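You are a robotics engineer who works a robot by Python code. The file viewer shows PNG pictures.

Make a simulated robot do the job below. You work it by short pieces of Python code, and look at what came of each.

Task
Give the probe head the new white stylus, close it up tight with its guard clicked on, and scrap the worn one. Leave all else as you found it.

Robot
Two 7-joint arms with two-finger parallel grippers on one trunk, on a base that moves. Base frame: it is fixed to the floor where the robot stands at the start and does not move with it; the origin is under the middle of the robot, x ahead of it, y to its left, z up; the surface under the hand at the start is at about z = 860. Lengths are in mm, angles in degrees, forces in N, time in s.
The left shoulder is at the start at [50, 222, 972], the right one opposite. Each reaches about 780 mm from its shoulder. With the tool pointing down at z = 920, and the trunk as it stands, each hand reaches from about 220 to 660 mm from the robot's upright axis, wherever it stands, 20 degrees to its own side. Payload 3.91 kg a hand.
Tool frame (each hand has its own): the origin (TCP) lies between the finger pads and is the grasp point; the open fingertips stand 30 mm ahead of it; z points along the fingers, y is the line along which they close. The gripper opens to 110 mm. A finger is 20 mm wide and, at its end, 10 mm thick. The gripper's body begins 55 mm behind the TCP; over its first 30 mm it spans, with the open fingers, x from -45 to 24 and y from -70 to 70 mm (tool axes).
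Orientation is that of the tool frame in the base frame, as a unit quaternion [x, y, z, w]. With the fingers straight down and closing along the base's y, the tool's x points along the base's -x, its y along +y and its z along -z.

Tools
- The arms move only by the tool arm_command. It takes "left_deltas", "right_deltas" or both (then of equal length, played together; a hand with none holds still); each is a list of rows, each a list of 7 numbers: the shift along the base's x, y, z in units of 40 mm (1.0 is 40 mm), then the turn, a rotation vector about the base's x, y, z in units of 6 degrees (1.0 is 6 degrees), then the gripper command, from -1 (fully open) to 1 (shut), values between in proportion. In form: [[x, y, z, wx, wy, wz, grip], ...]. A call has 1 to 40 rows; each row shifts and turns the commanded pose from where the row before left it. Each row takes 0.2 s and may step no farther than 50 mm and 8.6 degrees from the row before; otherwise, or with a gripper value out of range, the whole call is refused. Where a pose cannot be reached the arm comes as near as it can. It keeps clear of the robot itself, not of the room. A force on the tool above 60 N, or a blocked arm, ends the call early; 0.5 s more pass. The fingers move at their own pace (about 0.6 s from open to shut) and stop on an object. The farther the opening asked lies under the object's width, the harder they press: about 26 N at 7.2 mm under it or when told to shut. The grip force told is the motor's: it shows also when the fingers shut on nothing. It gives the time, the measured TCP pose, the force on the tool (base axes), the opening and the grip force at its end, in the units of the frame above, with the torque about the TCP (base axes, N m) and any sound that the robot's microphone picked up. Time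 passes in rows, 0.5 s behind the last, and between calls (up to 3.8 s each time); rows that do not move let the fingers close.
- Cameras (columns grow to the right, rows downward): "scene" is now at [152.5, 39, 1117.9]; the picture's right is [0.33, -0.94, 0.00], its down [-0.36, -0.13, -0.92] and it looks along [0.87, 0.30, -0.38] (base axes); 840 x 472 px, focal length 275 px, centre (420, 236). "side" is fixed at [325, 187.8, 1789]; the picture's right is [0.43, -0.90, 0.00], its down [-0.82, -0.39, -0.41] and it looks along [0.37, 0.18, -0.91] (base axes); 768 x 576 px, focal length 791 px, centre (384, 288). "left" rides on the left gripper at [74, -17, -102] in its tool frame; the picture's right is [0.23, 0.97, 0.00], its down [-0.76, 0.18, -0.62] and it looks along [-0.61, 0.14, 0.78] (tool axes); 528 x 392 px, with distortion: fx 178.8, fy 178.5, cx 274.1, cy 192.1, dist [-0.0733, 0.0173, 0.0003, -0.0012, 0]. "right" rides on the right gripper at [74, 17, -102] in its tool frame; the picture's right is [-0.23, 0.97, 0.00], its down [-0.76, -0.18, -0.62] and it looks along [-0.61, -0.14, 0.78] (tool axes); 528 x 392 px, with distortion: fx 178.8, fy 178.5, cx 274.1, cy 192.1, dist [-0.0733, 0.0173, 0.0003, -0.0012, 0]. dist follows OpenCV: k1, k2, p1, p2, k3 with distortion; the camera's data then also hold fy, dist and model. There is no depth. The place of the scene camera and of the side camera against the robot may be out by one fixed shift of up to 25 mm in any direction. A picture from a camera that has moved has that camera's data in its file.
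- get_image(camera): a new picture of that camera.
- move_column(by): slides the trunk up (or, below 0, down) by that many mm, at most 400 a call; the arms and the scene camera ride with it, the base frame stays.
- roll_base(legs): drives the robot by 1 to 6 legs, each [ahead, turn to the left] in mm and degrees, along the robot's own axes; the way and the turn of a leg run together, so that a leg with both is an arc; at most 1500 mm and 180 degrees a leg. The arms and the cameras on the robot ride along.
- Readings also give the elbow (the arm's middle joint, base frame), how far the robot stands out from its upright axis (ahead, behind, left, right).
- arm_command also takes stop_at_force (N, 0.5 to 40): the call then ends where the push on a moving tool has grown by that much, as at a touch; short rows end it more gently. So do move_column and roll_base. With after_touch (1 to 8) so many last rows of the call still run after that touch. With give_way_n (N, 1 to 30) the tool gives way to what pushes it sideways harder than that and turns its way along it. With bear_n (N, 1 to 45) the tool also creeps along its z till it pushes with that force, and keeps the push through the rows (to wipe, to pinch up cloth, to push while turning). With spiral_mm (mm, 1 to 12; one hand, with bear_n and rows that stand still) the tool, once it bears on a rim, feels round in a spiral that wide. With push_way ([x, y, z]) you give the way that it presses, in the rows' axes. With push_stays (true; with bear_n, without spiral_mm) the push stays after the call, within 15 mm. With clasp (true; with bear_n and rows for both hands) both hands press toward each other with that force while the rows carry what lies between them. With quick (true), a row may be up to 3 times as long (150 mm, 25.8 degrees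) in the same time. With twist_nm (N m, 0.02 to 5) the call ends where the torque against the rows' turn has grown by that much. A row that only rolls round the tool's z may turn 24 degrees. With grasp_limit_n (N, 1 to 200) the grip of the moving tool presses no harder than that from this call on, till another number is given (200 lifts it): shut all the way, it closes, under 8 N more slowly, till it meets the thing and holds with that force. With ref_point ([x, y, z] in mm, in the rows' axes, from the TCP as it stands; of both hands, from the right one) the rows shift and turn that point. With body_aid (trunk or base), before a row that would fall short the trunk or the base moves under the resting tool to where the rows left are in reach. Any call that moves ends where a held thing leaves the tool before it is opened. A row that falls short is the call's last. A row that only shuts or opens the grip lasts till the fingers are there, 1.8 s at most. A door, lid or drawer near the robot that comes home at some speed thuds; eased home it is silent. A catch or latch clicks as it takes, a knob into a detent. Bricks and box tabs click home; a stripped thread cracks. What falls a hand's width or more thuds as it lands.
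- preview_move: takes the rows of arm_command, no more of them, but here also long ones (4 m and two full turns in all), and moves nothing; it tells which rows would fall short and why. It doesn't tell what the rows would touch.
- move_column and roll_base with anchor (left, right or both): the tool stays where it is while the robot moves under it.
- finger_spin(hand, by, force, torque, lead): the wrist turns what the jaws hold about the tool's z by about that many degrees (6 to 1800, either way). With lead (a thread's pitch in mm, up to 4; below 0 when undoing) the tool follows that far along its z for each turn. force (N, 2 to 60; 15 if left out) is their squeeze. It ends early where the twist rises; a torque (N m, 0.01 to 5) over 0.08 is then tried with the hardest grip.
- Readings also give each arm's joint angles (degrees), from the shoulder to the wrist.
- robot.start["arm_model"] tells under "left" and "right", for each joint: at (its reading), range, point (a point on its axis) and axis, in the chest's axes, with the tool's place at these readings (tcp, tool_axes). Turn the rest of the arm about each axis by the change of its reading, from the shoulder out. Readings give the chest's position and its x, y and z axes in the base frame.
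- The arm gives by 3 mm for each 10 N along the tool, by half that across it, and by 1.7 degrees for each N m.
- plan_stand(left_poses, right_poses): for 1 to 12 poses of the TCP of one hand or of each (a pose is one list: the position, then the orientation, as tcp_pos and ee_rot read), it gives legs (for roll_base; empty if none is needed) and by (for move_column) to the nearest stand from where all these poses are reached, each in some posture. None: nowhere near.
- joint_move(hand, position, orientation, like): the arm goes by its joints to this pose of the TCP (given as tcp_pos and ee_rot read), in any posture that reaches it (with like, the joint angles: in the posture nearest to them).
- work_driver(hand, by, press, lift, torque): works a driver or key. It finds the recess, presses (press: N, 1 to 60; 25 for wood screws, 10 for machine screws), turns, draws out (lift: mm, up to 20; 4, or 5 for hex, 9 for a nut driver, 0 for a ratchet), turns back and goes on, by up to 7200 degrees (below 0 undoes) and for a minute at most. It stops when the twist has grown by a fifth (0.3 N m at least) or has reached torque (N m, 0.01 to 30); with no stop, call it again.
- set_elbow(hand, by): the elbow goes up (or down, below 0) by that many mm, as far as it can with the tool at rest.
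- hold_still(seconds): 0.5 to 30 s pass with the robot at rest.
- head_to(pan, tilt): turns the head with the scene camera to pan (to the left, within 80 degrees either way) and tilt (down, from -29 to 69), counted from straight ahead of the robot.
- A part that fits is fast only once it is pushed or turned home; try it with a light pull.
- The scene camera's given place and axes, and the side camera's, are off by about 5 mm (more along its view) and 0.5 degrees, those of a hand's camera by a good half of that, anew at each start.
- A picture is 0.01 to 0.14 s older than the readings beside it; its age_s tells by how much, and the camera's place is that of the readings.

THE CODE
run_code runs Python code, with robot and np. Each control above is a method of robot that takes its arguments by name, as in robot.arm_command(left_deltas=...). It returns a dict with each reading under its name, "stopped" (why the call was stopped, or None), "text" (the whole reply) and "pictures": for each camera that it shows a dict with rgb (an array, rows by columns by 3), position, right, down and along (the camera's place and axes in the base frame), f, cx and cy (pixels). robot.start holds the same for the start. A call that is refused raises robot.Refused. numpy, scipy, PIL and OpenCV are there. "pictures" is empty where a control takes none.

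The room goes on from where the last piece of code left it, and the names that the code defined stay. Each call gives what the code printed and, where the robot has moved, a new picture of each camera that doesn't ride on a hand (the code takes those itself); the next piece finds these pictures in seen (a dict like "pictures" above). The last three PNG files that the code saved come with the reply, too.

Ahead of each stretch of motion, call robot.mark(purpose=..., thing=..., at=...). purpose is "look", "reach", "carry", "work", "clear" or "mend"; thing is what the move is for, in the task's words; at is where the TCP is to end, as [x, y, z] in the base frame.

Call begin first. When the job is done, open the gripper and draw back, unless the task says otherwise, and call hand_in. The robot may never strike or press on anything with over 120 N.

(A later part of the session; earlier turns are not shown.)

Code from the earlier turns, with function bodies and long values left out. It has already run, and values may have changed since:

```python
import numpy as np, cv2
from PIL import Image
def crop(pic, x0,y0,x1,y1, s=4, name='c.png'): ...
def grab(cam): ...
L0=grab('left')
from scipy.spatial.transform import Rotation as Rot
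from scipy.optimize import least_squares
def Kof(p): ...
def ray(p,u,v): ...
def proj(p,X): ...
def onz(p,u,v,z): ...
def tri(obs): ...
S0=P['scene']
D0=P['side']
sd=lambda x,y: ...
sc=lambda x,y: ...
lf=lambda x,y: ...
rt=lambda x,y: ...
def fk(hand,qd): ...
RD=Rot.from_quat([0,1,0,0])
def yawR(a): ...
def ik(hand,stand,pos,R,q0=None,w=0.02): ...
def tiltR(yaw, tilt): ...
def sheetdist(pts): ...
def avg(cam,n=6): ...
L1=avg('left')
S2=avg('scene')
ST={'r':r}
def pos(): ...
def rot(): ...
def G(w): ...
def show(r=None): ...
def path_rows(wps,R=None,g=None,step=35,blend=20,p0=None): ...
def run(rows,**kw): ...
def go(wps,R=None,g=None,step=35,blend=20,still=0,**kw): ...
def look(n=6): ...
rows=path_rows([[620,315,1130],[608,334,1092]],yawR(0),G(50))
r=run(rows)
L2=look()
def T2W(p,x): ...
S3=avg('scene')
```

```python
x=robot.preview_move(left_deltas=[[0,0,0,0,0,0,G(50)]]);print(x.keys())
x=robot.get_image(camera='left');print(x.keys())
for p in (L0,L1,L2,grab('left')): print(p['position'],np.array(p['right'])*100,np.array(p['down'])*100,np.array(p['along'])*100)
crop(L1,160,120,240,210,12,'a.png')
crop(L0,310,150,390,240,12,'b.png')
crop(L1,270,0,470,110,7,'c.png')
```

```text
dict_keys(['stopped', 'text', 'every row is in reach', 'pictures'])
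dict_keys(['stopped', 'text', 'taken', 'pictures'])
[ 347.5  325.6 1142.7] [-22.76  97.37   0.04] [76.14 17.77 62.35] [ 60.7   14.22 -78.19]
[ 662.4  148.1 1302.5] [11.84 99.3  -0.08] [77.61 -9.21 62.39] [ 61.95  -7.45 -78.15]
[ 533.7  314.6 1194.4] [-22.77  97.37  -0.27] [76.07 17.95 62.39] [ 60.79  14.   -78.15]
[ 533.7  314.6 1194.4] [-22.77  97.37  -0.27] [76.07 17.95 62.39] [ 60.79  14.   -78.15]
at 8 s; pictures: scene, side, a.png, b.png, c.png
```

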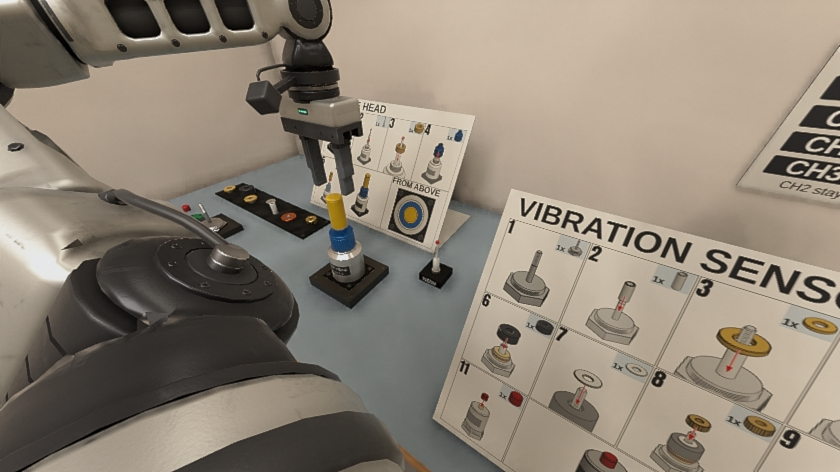

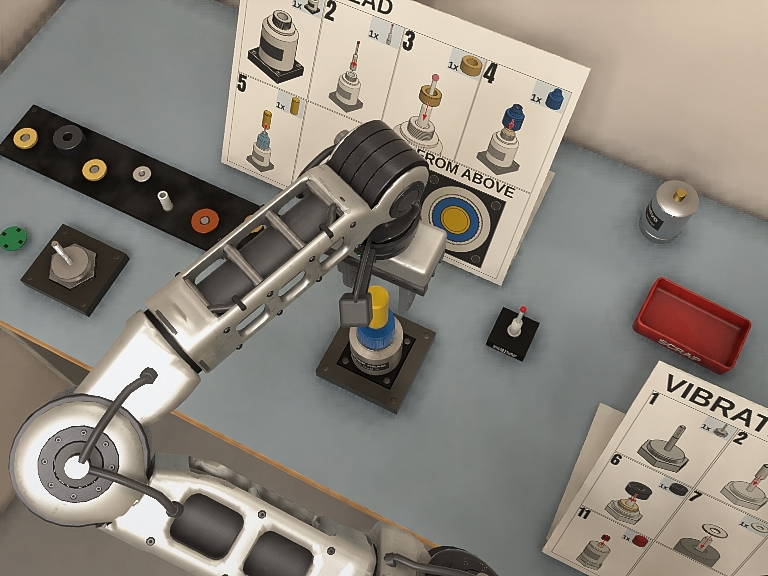

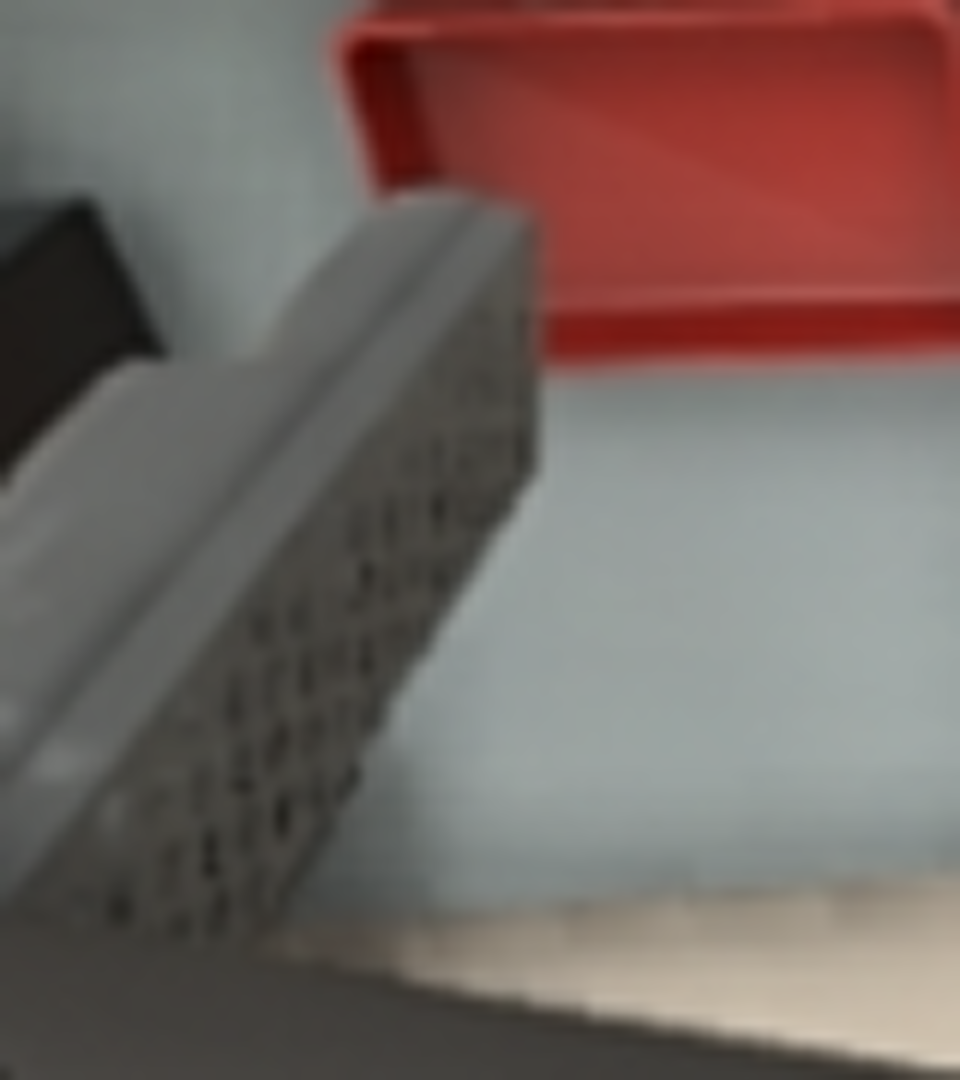

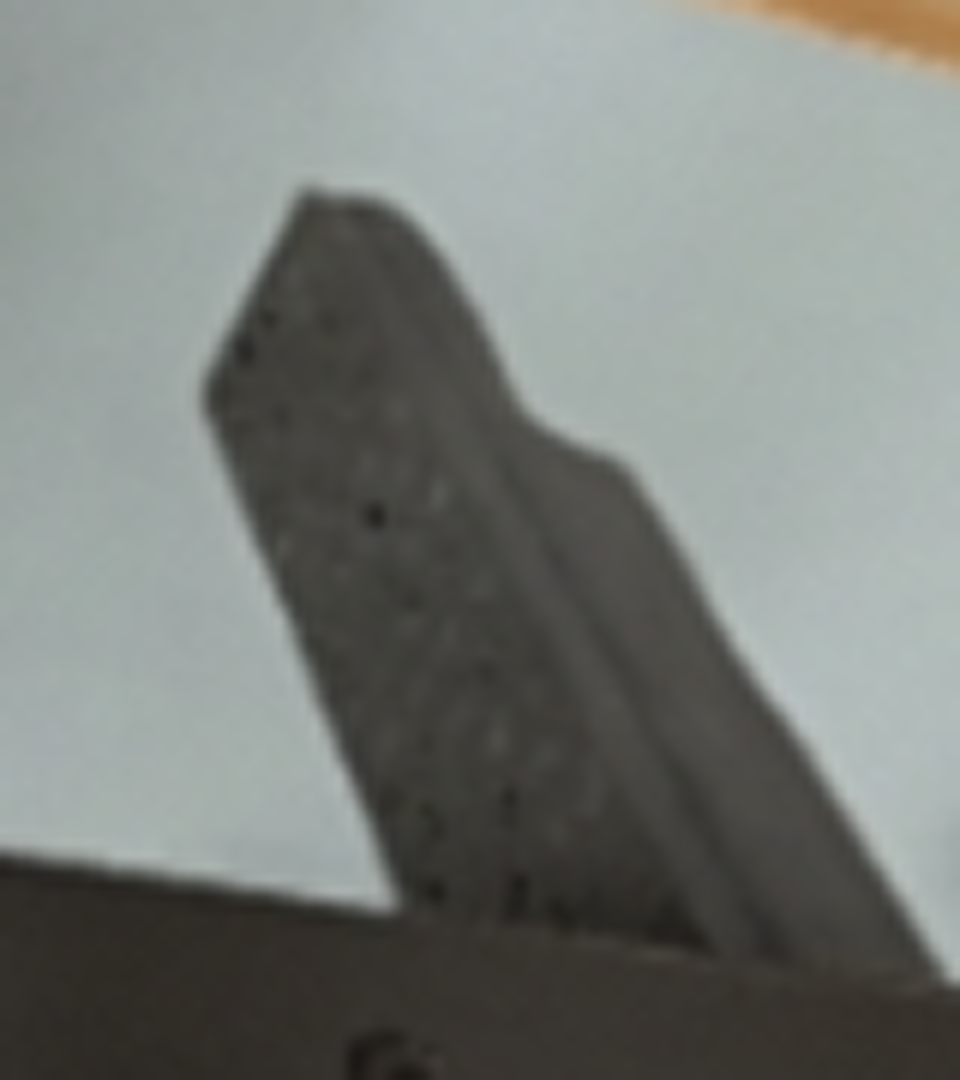

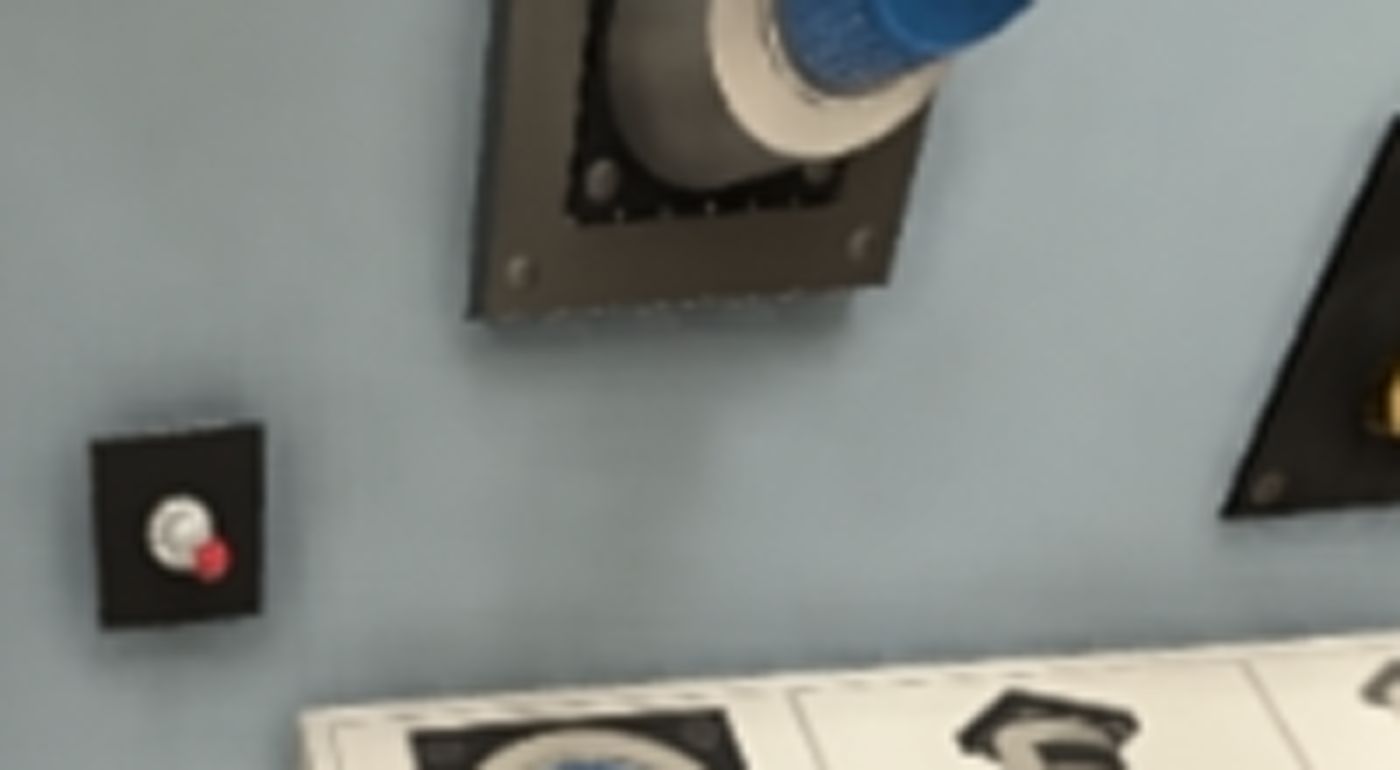

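```python
def Rc(p): return np.array([p['right'],p['down'],p['along']]).T
RCT=RD.inv().as_matrix()@Rc(L0); RCT=Rot.from_matrix(RCT).as_matrix(); PCT=np.array([74.1,-17.1,-102.3])
def mk(p,posn,R): 
    q={k:v for k,v in p.items()};q['position']=posn;q['right'],q['down'],q['along']=R.T;return q
def toolpose(p):
    Rt=Rot.from_matrix(Rc(p)@RCT.T).as_matrix();return p['position']-Rt@PCT,Rt
rv=lambda v:Rot.from_rotvec(np.radians(v)).as_matrix()
def cp(x0,y0,s): return lambda x,y:(x0+x/s,y0+y/s)
l2c=cp(220,50,9);l2a=cp(190,120,9);l2o=cp(130,60,5);s3=cp(270,110,6);l1c=cp(270,0,7);d0=cp(300,260,5);s0=cp(290,110,6);l1o=cp(0,0,2.5)
IM={'L0':L0,'L1':L1,'L2':L2,'S0':S0,'S3':S3,'D0':D0}
OBS=[('L2','pNR',l2c(244,100)),('L2','pNL',l2c(866,288)),('L2','pFR',l2c(152,735)),('L2','pFL',l2c(674,858)),('L2','gt',l2c(491,927)),
('L2','sNR',l2c(286,176)),('L2','sNL',l2c(803,326)),('L2','sFR',l2c(202,693)),('L2','sFL',l2c(645,804)),('L2','iNR',l2c(368,322)),('L2','iNL',l2c(677,407)),
('L2','ball',l2o(218,508)),('L2','hFL',l2o(364,487)),('L2','strF',l2o(1053,608)),('L2','strN',l2o(1151,435)),
('L1','pFL',l1c(887,286)),('L1','sFR',l1c(521,271)),('L1','sFL',l1c(864,243)),('L1','ball',l1c(211,559)),('L1','hFL',l1c(262,614)),('L1','hFR',l1c(100,631)),('L1','strF',l1c(1220,519)),('L1','sh',l1c(301,712)),('L1','iFR',l1c(601,179)),('L1','strN',l1o(1172,41)),
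('S3','pNL',s3(234,1006)),('S3','pFR',s3(713,941)),('S3','gt',s3(384,521)),('S3','ball',s3(1005,793)),('S3','hFR',s3(1098,955)),('S3','strN',s3(199,775)),('S3','iNR',s3(475,1053)),('S3','iFR',s3(597,950)),
('S0','pNL',s0(205,845)),('S0','pFR',s0(634,770)),('S0','gt',s0(384,326)),('S0','ball',s0(890,579)),('S0','pNR',s0(492,897)),('S0','sh',s0(838,732)),('S0','strF',s0(211,672)),
('D0','pNL',d0(79,553)),('D0','pFR',d0(680,364)),('D0','pFL',d0(287,180)),('D0','pNR',d0(486,752)),('D0','gt',d0(379,180)),('D0','ball',d0(1115,246)),('D0','hFL',d0(1018,233)),('D0','hFR',d0(1199,318)),('D0','sh',d0(1006,128)),
('D0','sNL',d0(127,539)),('D0','sNR',d0(469,703)),('D0','sFR',d0(632,380)),('D0','iNL',d0(227,503)),('D0','iNR',d0(433,603)),('D0','iFR',d0(536,405)),('D0','strF',(289.3,219.3)),('D0','strN',(255.3,273.7))]
fa=cp(160,120,12);fb=cp(310,150,12)
FING=[((1,-25.05),l2a(472,228)),((1,25.05),l2a(1020,348)),((-1,25.05),l2a(960,505)),((1,-54.95),fa(538,210)),((-1,-54.95),fa(540,470)),((1,54.95),fb(304,182)),((-1,54.95),fb(200,398))]
def BA():
    names=sorted({o[1] for o in OBS});ims=list(IM)
    X0=np.array([tri([(IM[i],*uv) for i,n,uv in OBS if n==nm])[0] for nm in names])
    def unpack(x):
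        hc=(PCT+x[0:3],RCT@rv(x[3:6]));cams={};tools={}
        for k,i in enumerate(ims):
            e=x[24+6*k:30+6*k];p=IM[i]
            if i[0]=='L':
                t,Rt=toolpose(p);t=t+e[:3];Rt=rv(e[3:])@Rt;cams[i]=mk(p,t+Rt@hc[0],Rt@hc[1]);tools[i]=(t,Rt)
            elif i[0]=='S': cams[i]=mk(p,p['position']+x[6:9]+Rc(p)@x[9:12]+e[:3],rv(e[3:])@Rc(p)@rv(x[12:15]))
            else: cams[i]=mk(p,p['position']+x[6:9]+Rc(p)@x[15:18],Rc(p)@rv(x[18:21]))
        return hc,cams,tools,dict(zip(names,x[24+6*len(ims):].reshape(-1,3)))
    def f(x):
        hc,cams,tools,X=unpack(x);res=[(proj(cams[i],X[n])-uv)/0.35 for i,n,uv in OBS]
        ct=mk(L0,*hc)
        res+=[(proj(ct,[a*(10+x[21]),b+np.sign(b)*x[22],30+x[23]])-uv)/0.3 for (a,b),uv in FING]
        res+=[x[0:3]/2.5,x[3:6]/0.35,x[6:9]/15,x[9:12]/5,x[12:15]/0.5,x[15:18]/5,x[18:21]/0.5,x[21:24]/[1.5,0.7,0.5]]
        res+=[x[24+6*k:30+6*k]/[1,1,.7,.12,.12,.12] for k in range(len(ims))]
        c=(X['pNL']+X['pNR']+X['pFL']+X['pFR'])/4
        res+=[(c-X['gt'])[:2]/0.3,np.array([X[k][2]-c[2] for k in('pNL','pNR','pFL','pFR')])/0.2]
        return np.concatenate(res)
    s=least_squares(f,np.r_[np.zeros(24+6*len(ims)),X0.ravel()],loss='soft_l1')
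    return s,unpack(s.x)
s,(hc,cams,tools,X)=BA()
print('cost',s.cost,len(s.fun));print(s.x[:24])
for k,v in X.items():print(k,v)
print(tools['L2'][0],toolpose(L2)[0])
print('guard in tool',tools['L2'][1].T@(X['gt']-tools['L2'][0]))
print([(o[:2],e.round(1)) for o,e in zip(OBS,s.fun[:2*len(OBS)].reshape(-1,2)*.35) if np.abs(e).max()>0.7]);print(s.fun[2*len(OBS):2*len(OBS)+14]*.3)
```

```text
cost 17.269820242494053 194
[-0.44  1.14 -2.99 -0.14  0.43  0.18 -8.25  0.56  5.16  1.35 -3.58 -3.19 -0.64 -0.26 -0.18 -1.31  2.56  2.38  0.04  0.17 -0.08 -0.3   0.73  0.08]
ball [704.04 192.58 948.16]
gt [ 607.21  334.33 1045.75]
hFL [729.67 216.39 876.48]
hFR [729.38 166.99 872.71]
iFR [634.32 305.74 880.64]
iNL [578.92 362.67 881.97]
iNR [578.06 306.93 880.89]
pFL [663.4  388.46 877.68]
pFR [660.87 278.43 877.64]
pNL [553.31 389.96 877.66]
pNR [551.07 280.32 877.68]
sFL [653.39 379.46 878.32]
sFR [651.47 287.35 877.85]
sNL [561.42 381.06 878.23]
sNR [560.15 289.08 877.35]
sh [763.22 230.66 859.69]
strF [731.49 523.76 860.6 ]
strN [642.21 526.05 858.22]
[ 608.31  331.54 1091.95] [ 607.92  331.41 1092.14]
guard in tool [ 1.17  2.93 46.19]
[]
[ 0.13  0.    0.04 -0.43 -0.22  0.66  0.06  0.19 -0.18 -0.12  0.15  0.18 -0.02 -0.37]
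at 8 s; pictures: none, as the robot has not moved
```

```python
HC=hc;CT=mk(L0,*hc);XB=s.x.copy()
def fixS(p): return mk(p,p['position']+XB[6:9]+Rc(p)@XB[9:12],Rc(p)@rv(XB[12:15]))
def fixD(p): return mk(p,p['position']+XB[6:9]+Rc(p)@XB[15:18],Rc(p)@rv(XB[18:21]))
def fixL(p):
    t,Rt=toolpose(p);return mk(p,t+Rt@HC[0],Rt@HC[1])
ST['cmd']=np.array([608.3,331.6,1092.0]);ST['R']=Rot.from_euler('x',-0.15,degrees=True)*yawR(0)
def pos(): return ST['cmd'].copy()
def rot(): return ST['R']
def mpos(): return np.array(ST['r']['left_tcp_pos'],float)
def run(rows,**kw):
    r=robot.arm_command(left_deltas=rows,**kw);ST['r']=r;ST['g']=rows[-1][6]
    a=np.array(rows);ST['cmd']=ST['cmd']+a[:,:3].sum(0)*40
    for w in a[:,3:6]: ST['R']=Rot.from_rotvec(np.radians(w*6))*ST['R']
    show();print('   cmd',ST['cmd'],'cam-tcp',toolpose(grab('left'))[0]);return r
def grip(g,n=1,**kw): return run([[0,0,0,0,0,0,float(g)]]*n,**kw)
AX=np.array([607.2,334.3])
robot.mark(purpose='reach',thing='guard of the probe head',at=[607.2,334.3,1034])
go([[*AX,1034]],yawR(0),step=25)
L3=look();crop(L3,190,110,360,240,8,'a.png')
def circ(p,c,r,n=60): 
    a=np.linspace(0,2*np.pi,n);return proj(p,np.array(c)+np.stack([r*np.cos(a),r*np.sin(a),0*a],1))
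def over(p,box,s,curves,name):
    x0,y0,x1,y1=box;im=cv2.resize(np.ascontiguousarray(p['rgb'][y0:y1,x0:x1]),None,fx=s,fy=s,interpolation=cv2.INTER_CUBIC)
    for c in curves:
        for u,v in np.atleast_2d(c): cv2.circle(im,(int((u-x0)*s),int((v-y0)*s)),1,(255,0,255),-1)
    Image.fromarray(im).save(name)
over(L3,(190,80,360,240),7,[circ(CT,[0,0,1034-1044],13),circ(CT,[0,0,1034-976],21)],'a.png')
```

```text
t 9.9 pos [606.0, 335.9, 1032.9] yaw/pitch/roll [-0.11  0.   -0.23] F [-0.6, -0.4, 0.2] M [0.01, 0.04, -0.01] w 50.1 gf 0.0 stop None
   > left joints allow a turn about the tool's z of: [200.0, -170.0]
   cmd [ 607.2  334.3 1034. ] cam-tcp [ 606.68  333.18 1032.68]
at 10 s; pictures: scene, side, a.png
```

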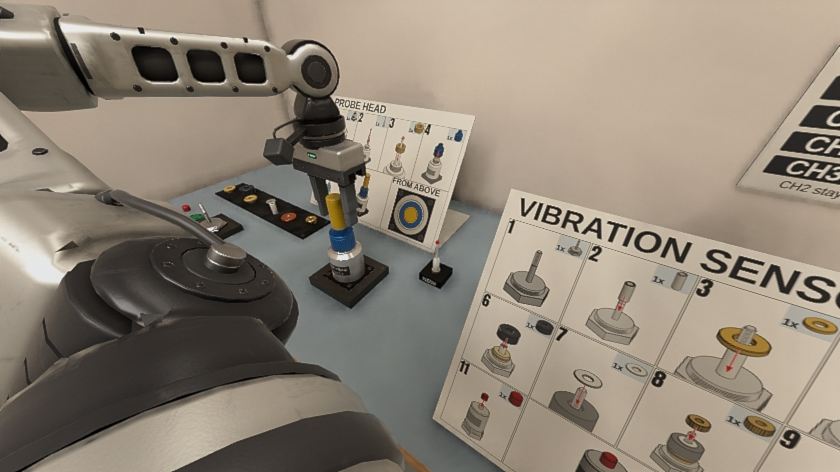

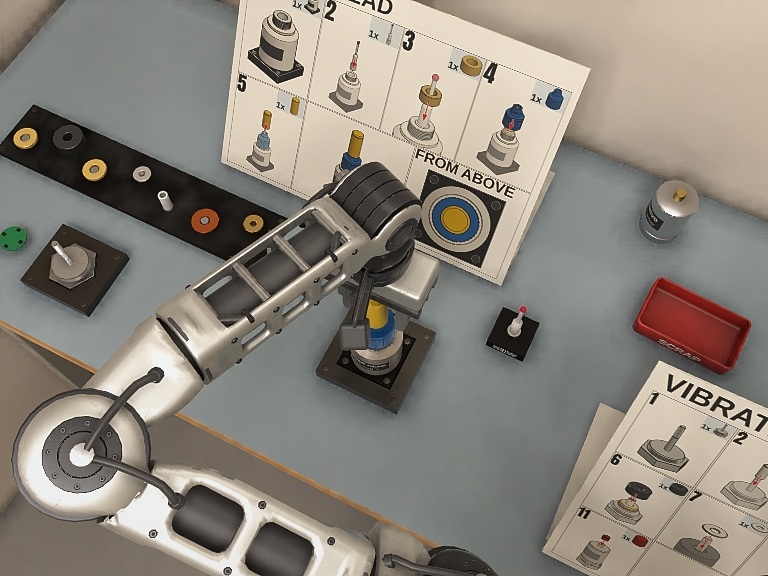

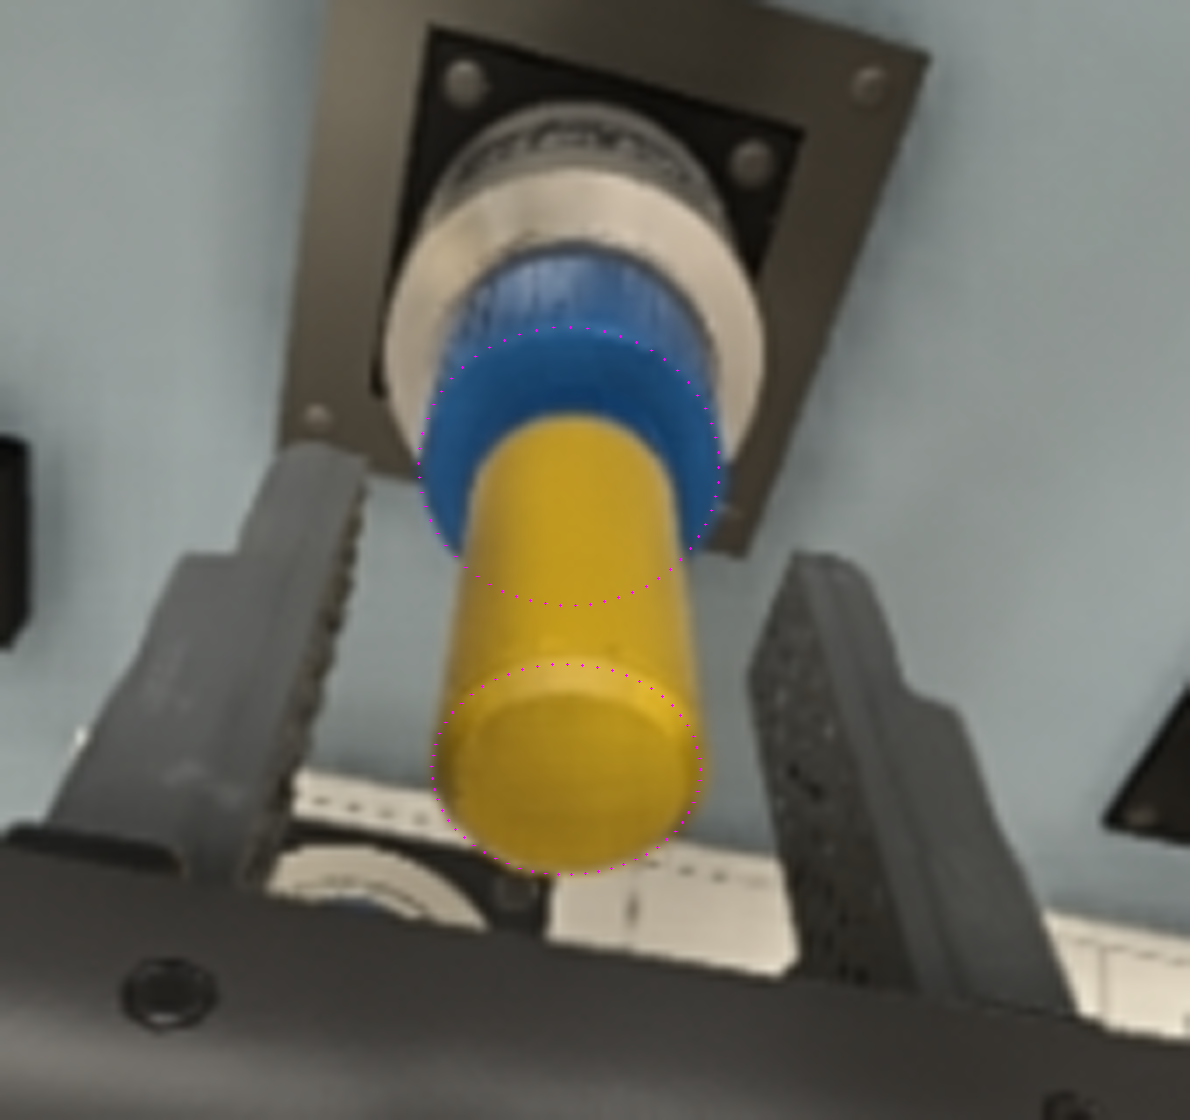

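```python
robot.mark(purpose='work',thing='guard of the probe head',at=[607.2,334.6,1108])
AX=np.array([607.2,334.7])
run([[0,0.4/40,0,0,0,0,1.0]]+[[0,0,0,0,0,0,1.0]]*2)
L4=look()
run([[0,0,d/40,0,0,0,1.0] for d in (2,3,4,5,7,12,16,15,10)])
L5=look();S5=avg('scene')
over(L4,(190,80,360,240),6,[circ(CT,[0,0,-10],13)],'a.png')
over(L5,(190,60,360,240),6,[circ(CT,[0,0,-10],13)],'b.png')
crop(S5,290,130,410,310,7,'c.png')
```

```text
t 10.8 pos [606.0, 335.9, 1032.8] yaw/pitch/roll [-0.11  0.   -0.23] F [0.1, 0.3, -0.1] M [0.01, 0.02, 0.03] w 25.9 gf 25.9 stop None
   > left_mean force: [0.18, 0.34, 0.44]
   > right_mean force: [0.03, 0.52, -0.32]
   > left joints allow a turn about the tool's z of: [200.0, -170.0]
   cmd [ 607.2  334.7 1034. ] cam-tcp [ 606.69  333.2  1032.59]
t 13.0 pos [605.7, 336.9, 1107.4] yaw/pitch/roll [-0.11  0.   -0.23] F [-0.2, -0.1, 0.1] M [0.0, -0.01, -0.01] w 25.9 gf 26.3 stop None
   > left joints allow a turn about the tool's z of: [200.0, -160.0]
   > heard: pop
   cmd [ 607.2  334.7 1108. ] cam-tcp [ 607.15  334.   1107.42]
at 13 s; pictures: scene, side, a.png, b.png, c.png
```

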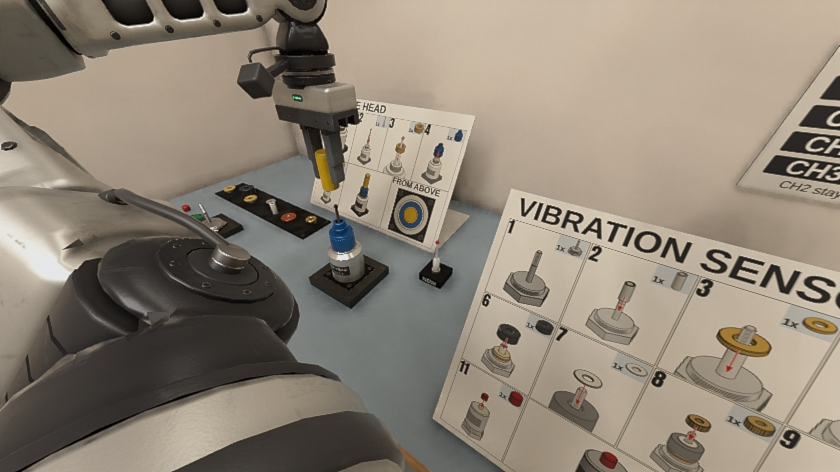

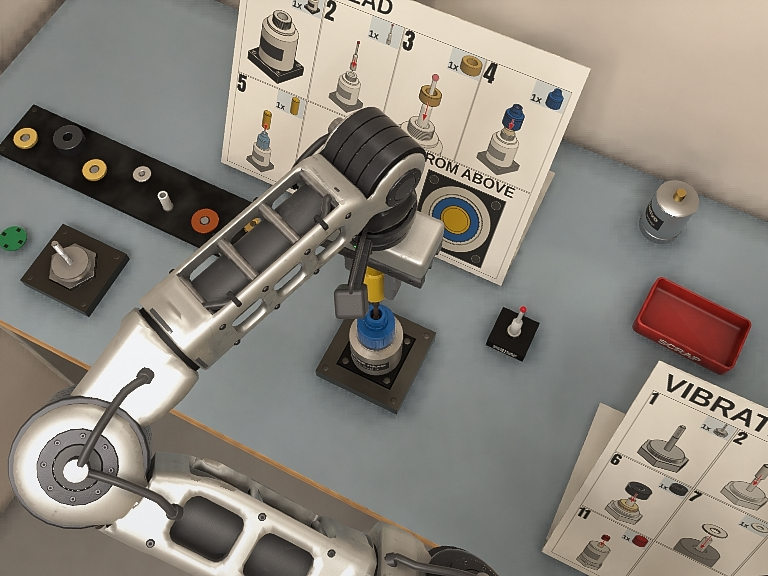

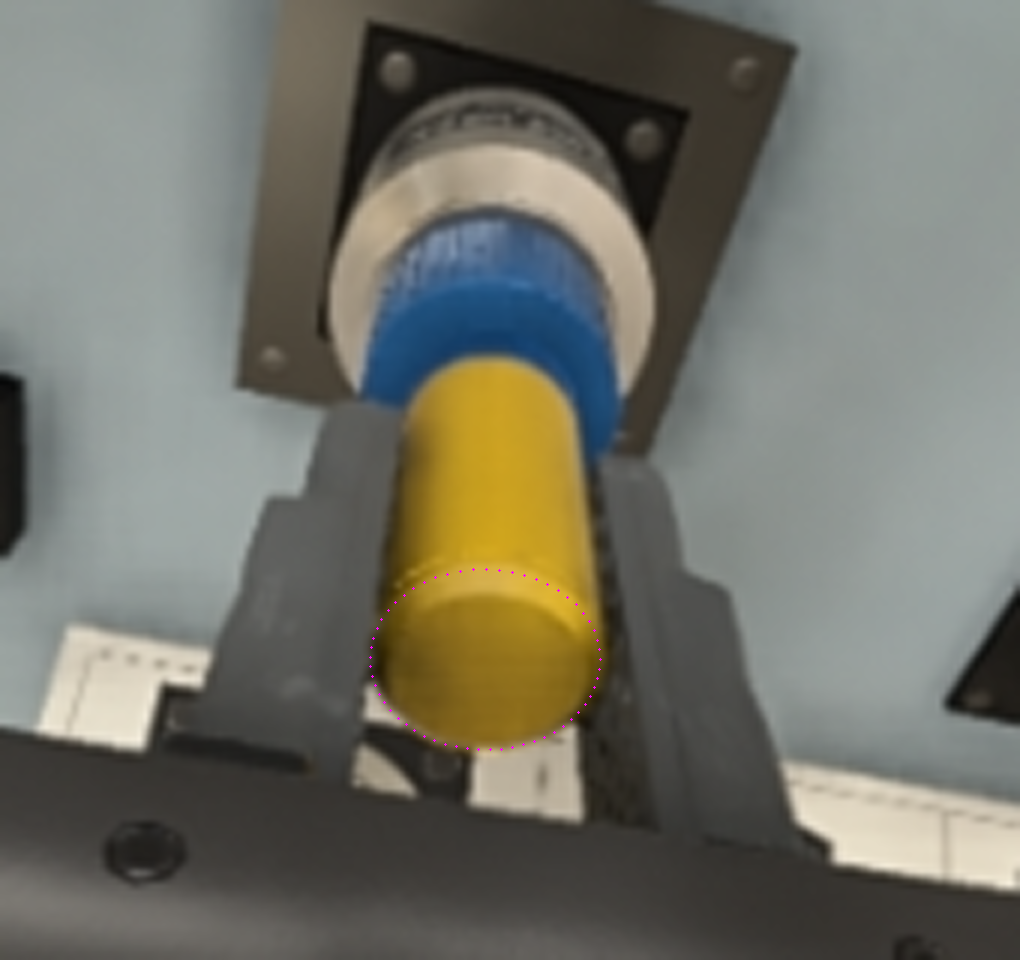

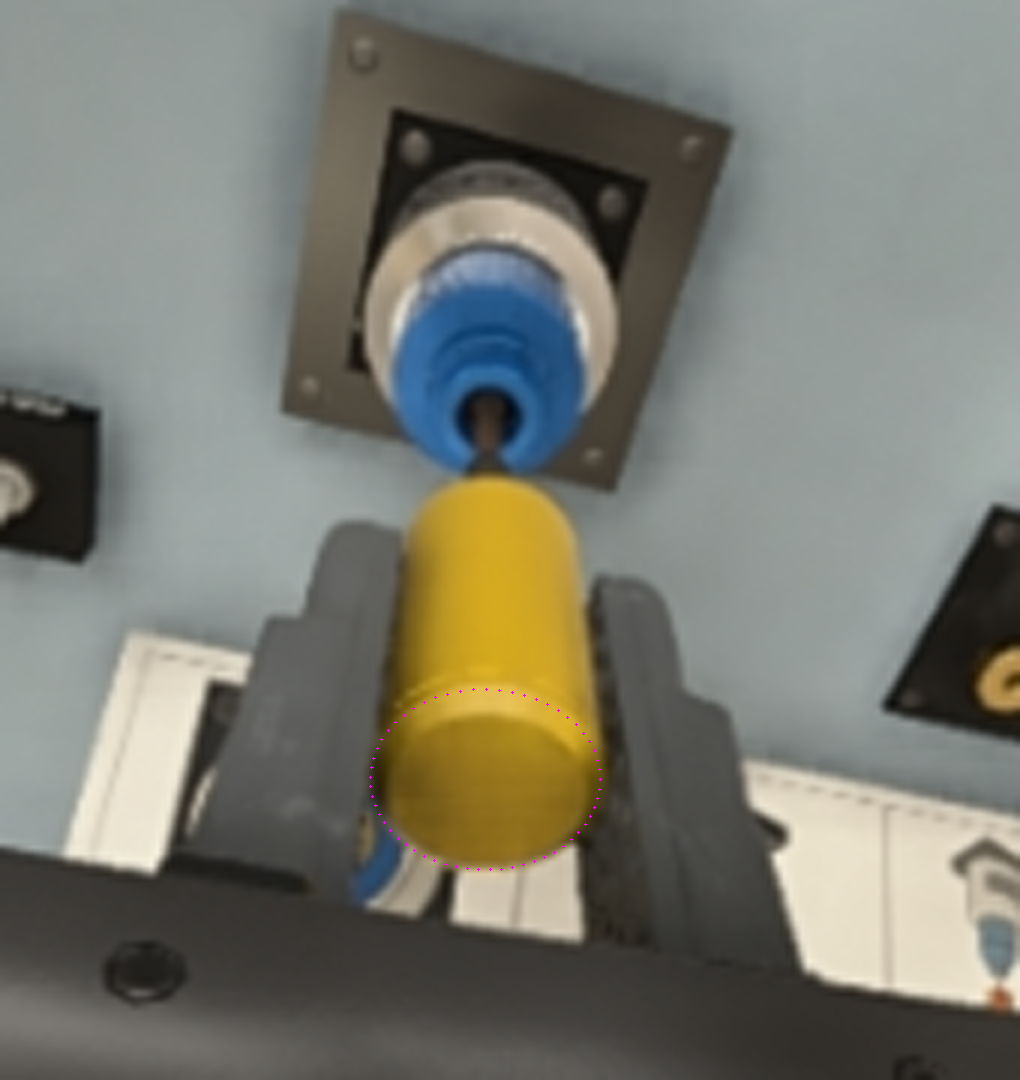

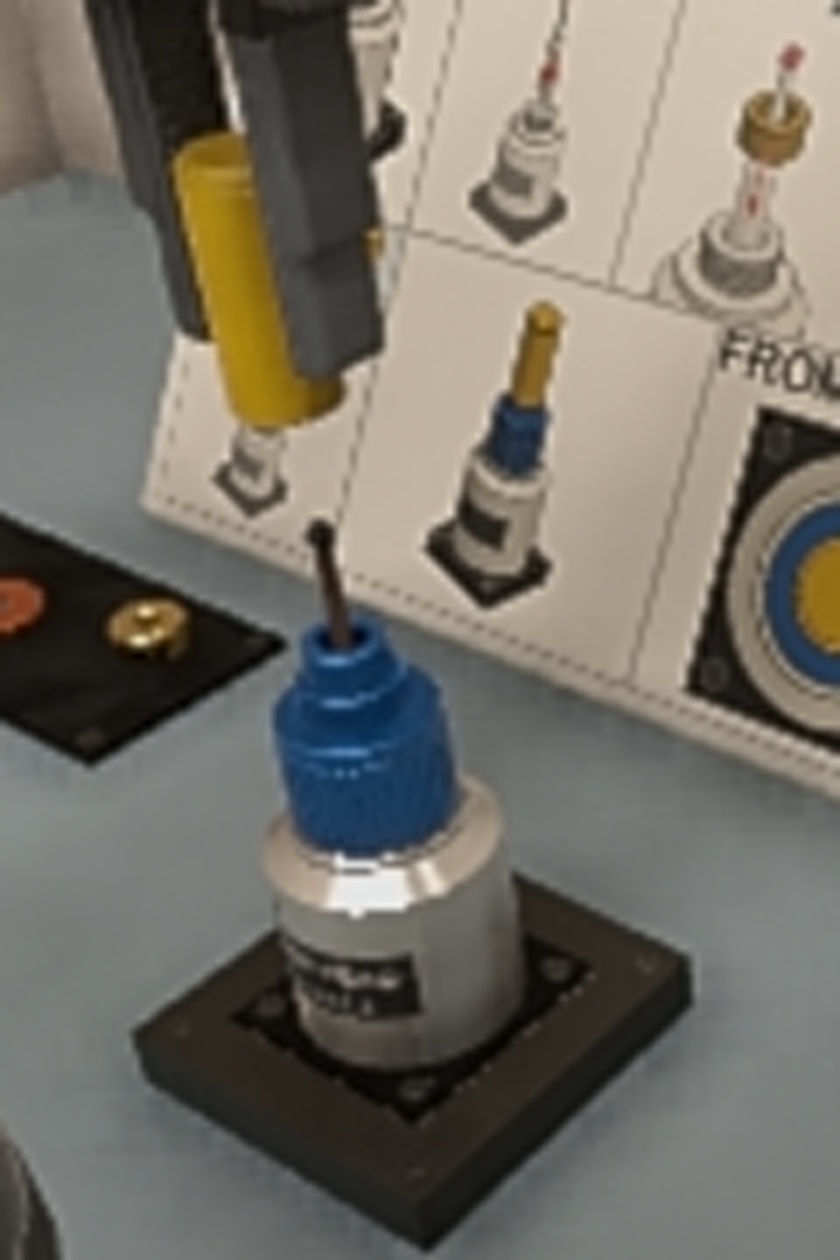

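```python
def zax(p,u,v,ax,r=0):
    # height at which the pixel's ray meets the near side of a cylinder of radius r round the axis
    o,d=ray(p,u,v);h=np.linalg.norm(d[:2]);t=((np.array(ax)-o[:2])@d[:2]/h-r)/h;return round(float((o+t*d)[2]),1)
c5=cp(290,130,7);Sx=fixS(S5)
print('ball',zax(Sx,*c5(321,533),AX),'nut top',zax(Sx,*c5(343,636),AX),'step',zax(Sx,*c5(345,699),AX,13),'shoulder',zax(Sx,*c5(350,773),AX,21),'nut bottom',zax(Sx,*c5(362,857),AX,21),'guard bottom',zax(Sx,*c5(275,430),AX,13))
def touch(dz,f=3,step=2.0,**kw):
    n=int(np.ceil(abs(dz)/step));r=run([[0,0,dz/n/40,0,0,0,ST['g']]]*n,stop_at_force=f,**kw)
    if r['stopped']: ST['cmd'][2]=r['left_tcp_pos'][2]+0.7
    return r
GS=np.array([680.,450.])
rows=path_rows([[*GS,1095],[*GS,913]],blend=70,step=40)
print(robot.preview_move(left_deltas=rows)['text'])
robot.mark(purpose='carry',thing='guard',at=[*GS,905])
run(rows)
touch(-14)
L6=look();over(L6,(170,60,380,240),6,[circ(CT,[0,0,-10],13)],'b.png')
```

```text
ball 1028.2 nut top 998.9 step 989.2 shoulder 973.0 nut bottom 946.6 guard bottom 1062.5
every row is in reach
t 15.3 pos [677.9, 450.6, 911.4] yaw/pitch/roll [-0.11 -0.    0.23] F [0.2, -0.1, -0.6] M [-0.02, 0.02, -0.01] w 25.9 gf 26.4 stop None
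   > left joints allow a turn about the tool's z of: [170.0, -170.0]
   cmd [680. 450. 913.] cam-tcp [678.52 450.09 912.32]
t 17.3 pos [680.0, 450.9, 902.0] yaw/pitch/roll [-0.11 -0.    0.23] F [-0.3, -0.6, 1.1] M [-0.01, 0.01, -0.01] w 25.9 gf 26.1 stop stopped in row 7 (left hand): the force on the tool changed by as much as was asked; the commanded pose now lies on the row's line, as far along as the tool got
   > left joints allow a turn about the tool's z of: [170.0, -170.0]
   > stopped in row 7 (left hand): the force on the tool changed by as much as was asked; the commanded pose now lies on the row's line, as far along as the tool got
   cmd [680. 450. 899.] cam-tcp [680.91 448.08 904.47]
at 17 s; pictures: scene, side, b.png
```

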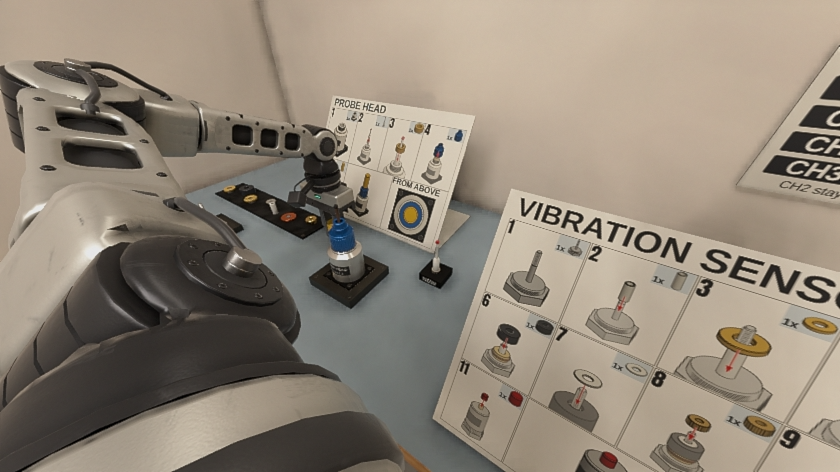

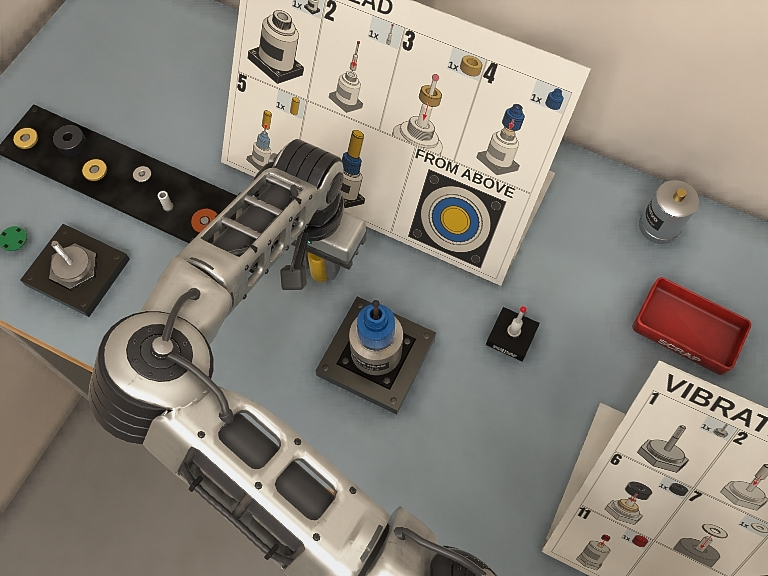

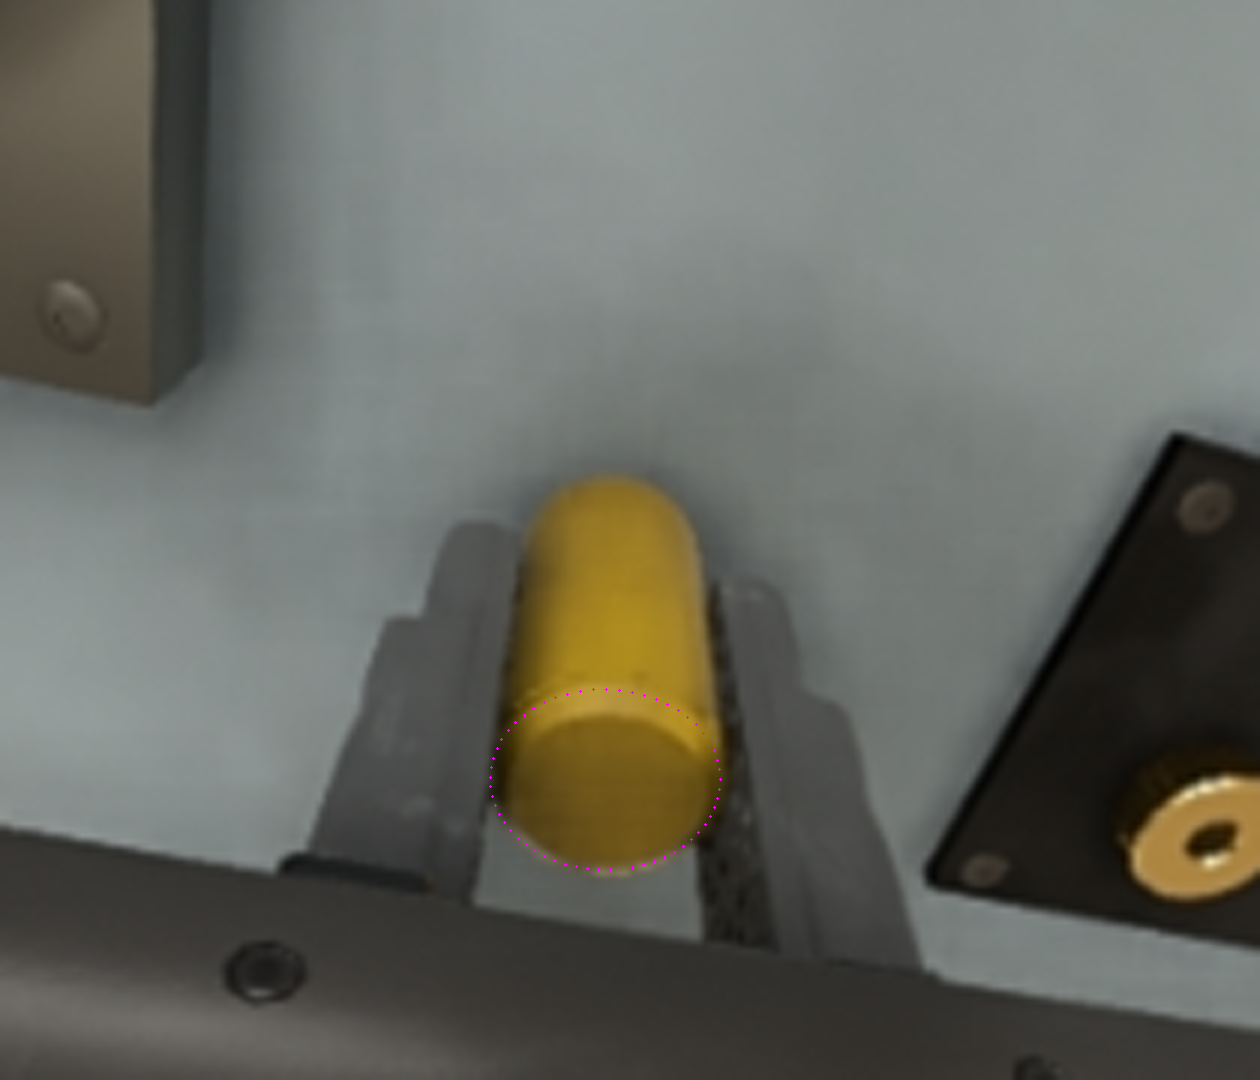

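```python
ST['cmd'][2]=903.2;GZ=903.2
robot.mark(purpose='clear',thing='guard',at=[*GS,980])
grip(G(62))
L7=look()
robot.mark(purpose='reach',thing='blue nut of the probe head',at=[*AX,985])
go([[*GS,1085],[*AX,1085],[*AX,986]],blend=45,step=38)
L8=look();S8=avg('scene')
over(L7,(170,60,380,240),5,[circ(CT,[0,0,-10],13)],'a.png')
z=pos()[2]
over(L8,(170,70,380,240),6,[circ(CT,[0,0,z-975],21),circ(CT,[0,0,z-999],9.5),circ(CT,[0,0,z-940],30)],'b.png')
crop(S8,290,130,410,310,7,'c.png')
```

```text
t 17.9 pos [679.0, 451.1, 902.5] yaw/pitch/roll [-0.11 -0.    0.23] F [0.5, -0.6, 0.3] M [0.0, 0.01, -0.02] w 61.8 gf 0.1 stop None
   > left_mean force: [0.03, 0.4, 0.05]
   > right_mean force: [0.16, 0.0, -0.09]
   > left joints allow a turn about the tool's z of: [170.0, -170.0]
   cmd [680.  450.  903.2] cam-tcp [679.55 449.38 903.61]
t 20.8 pos [605.7, 336.4, 985.0] yaw/pitch/roll [-0.11 -0.    0.23] F [0.0, -0.2, -0.1] M [-0.01, 0.01, 0.04] w 61.8 gf 0.0 stop None
   > left joints allow a turn about the tool's z of: [200.0, -170.0]
   cmd [607.2 334.7 986. ] cam-tcp [607.1  334.03 986.55]
at 21 s; pictures: scene, side, a.png, b.png, c.png
```

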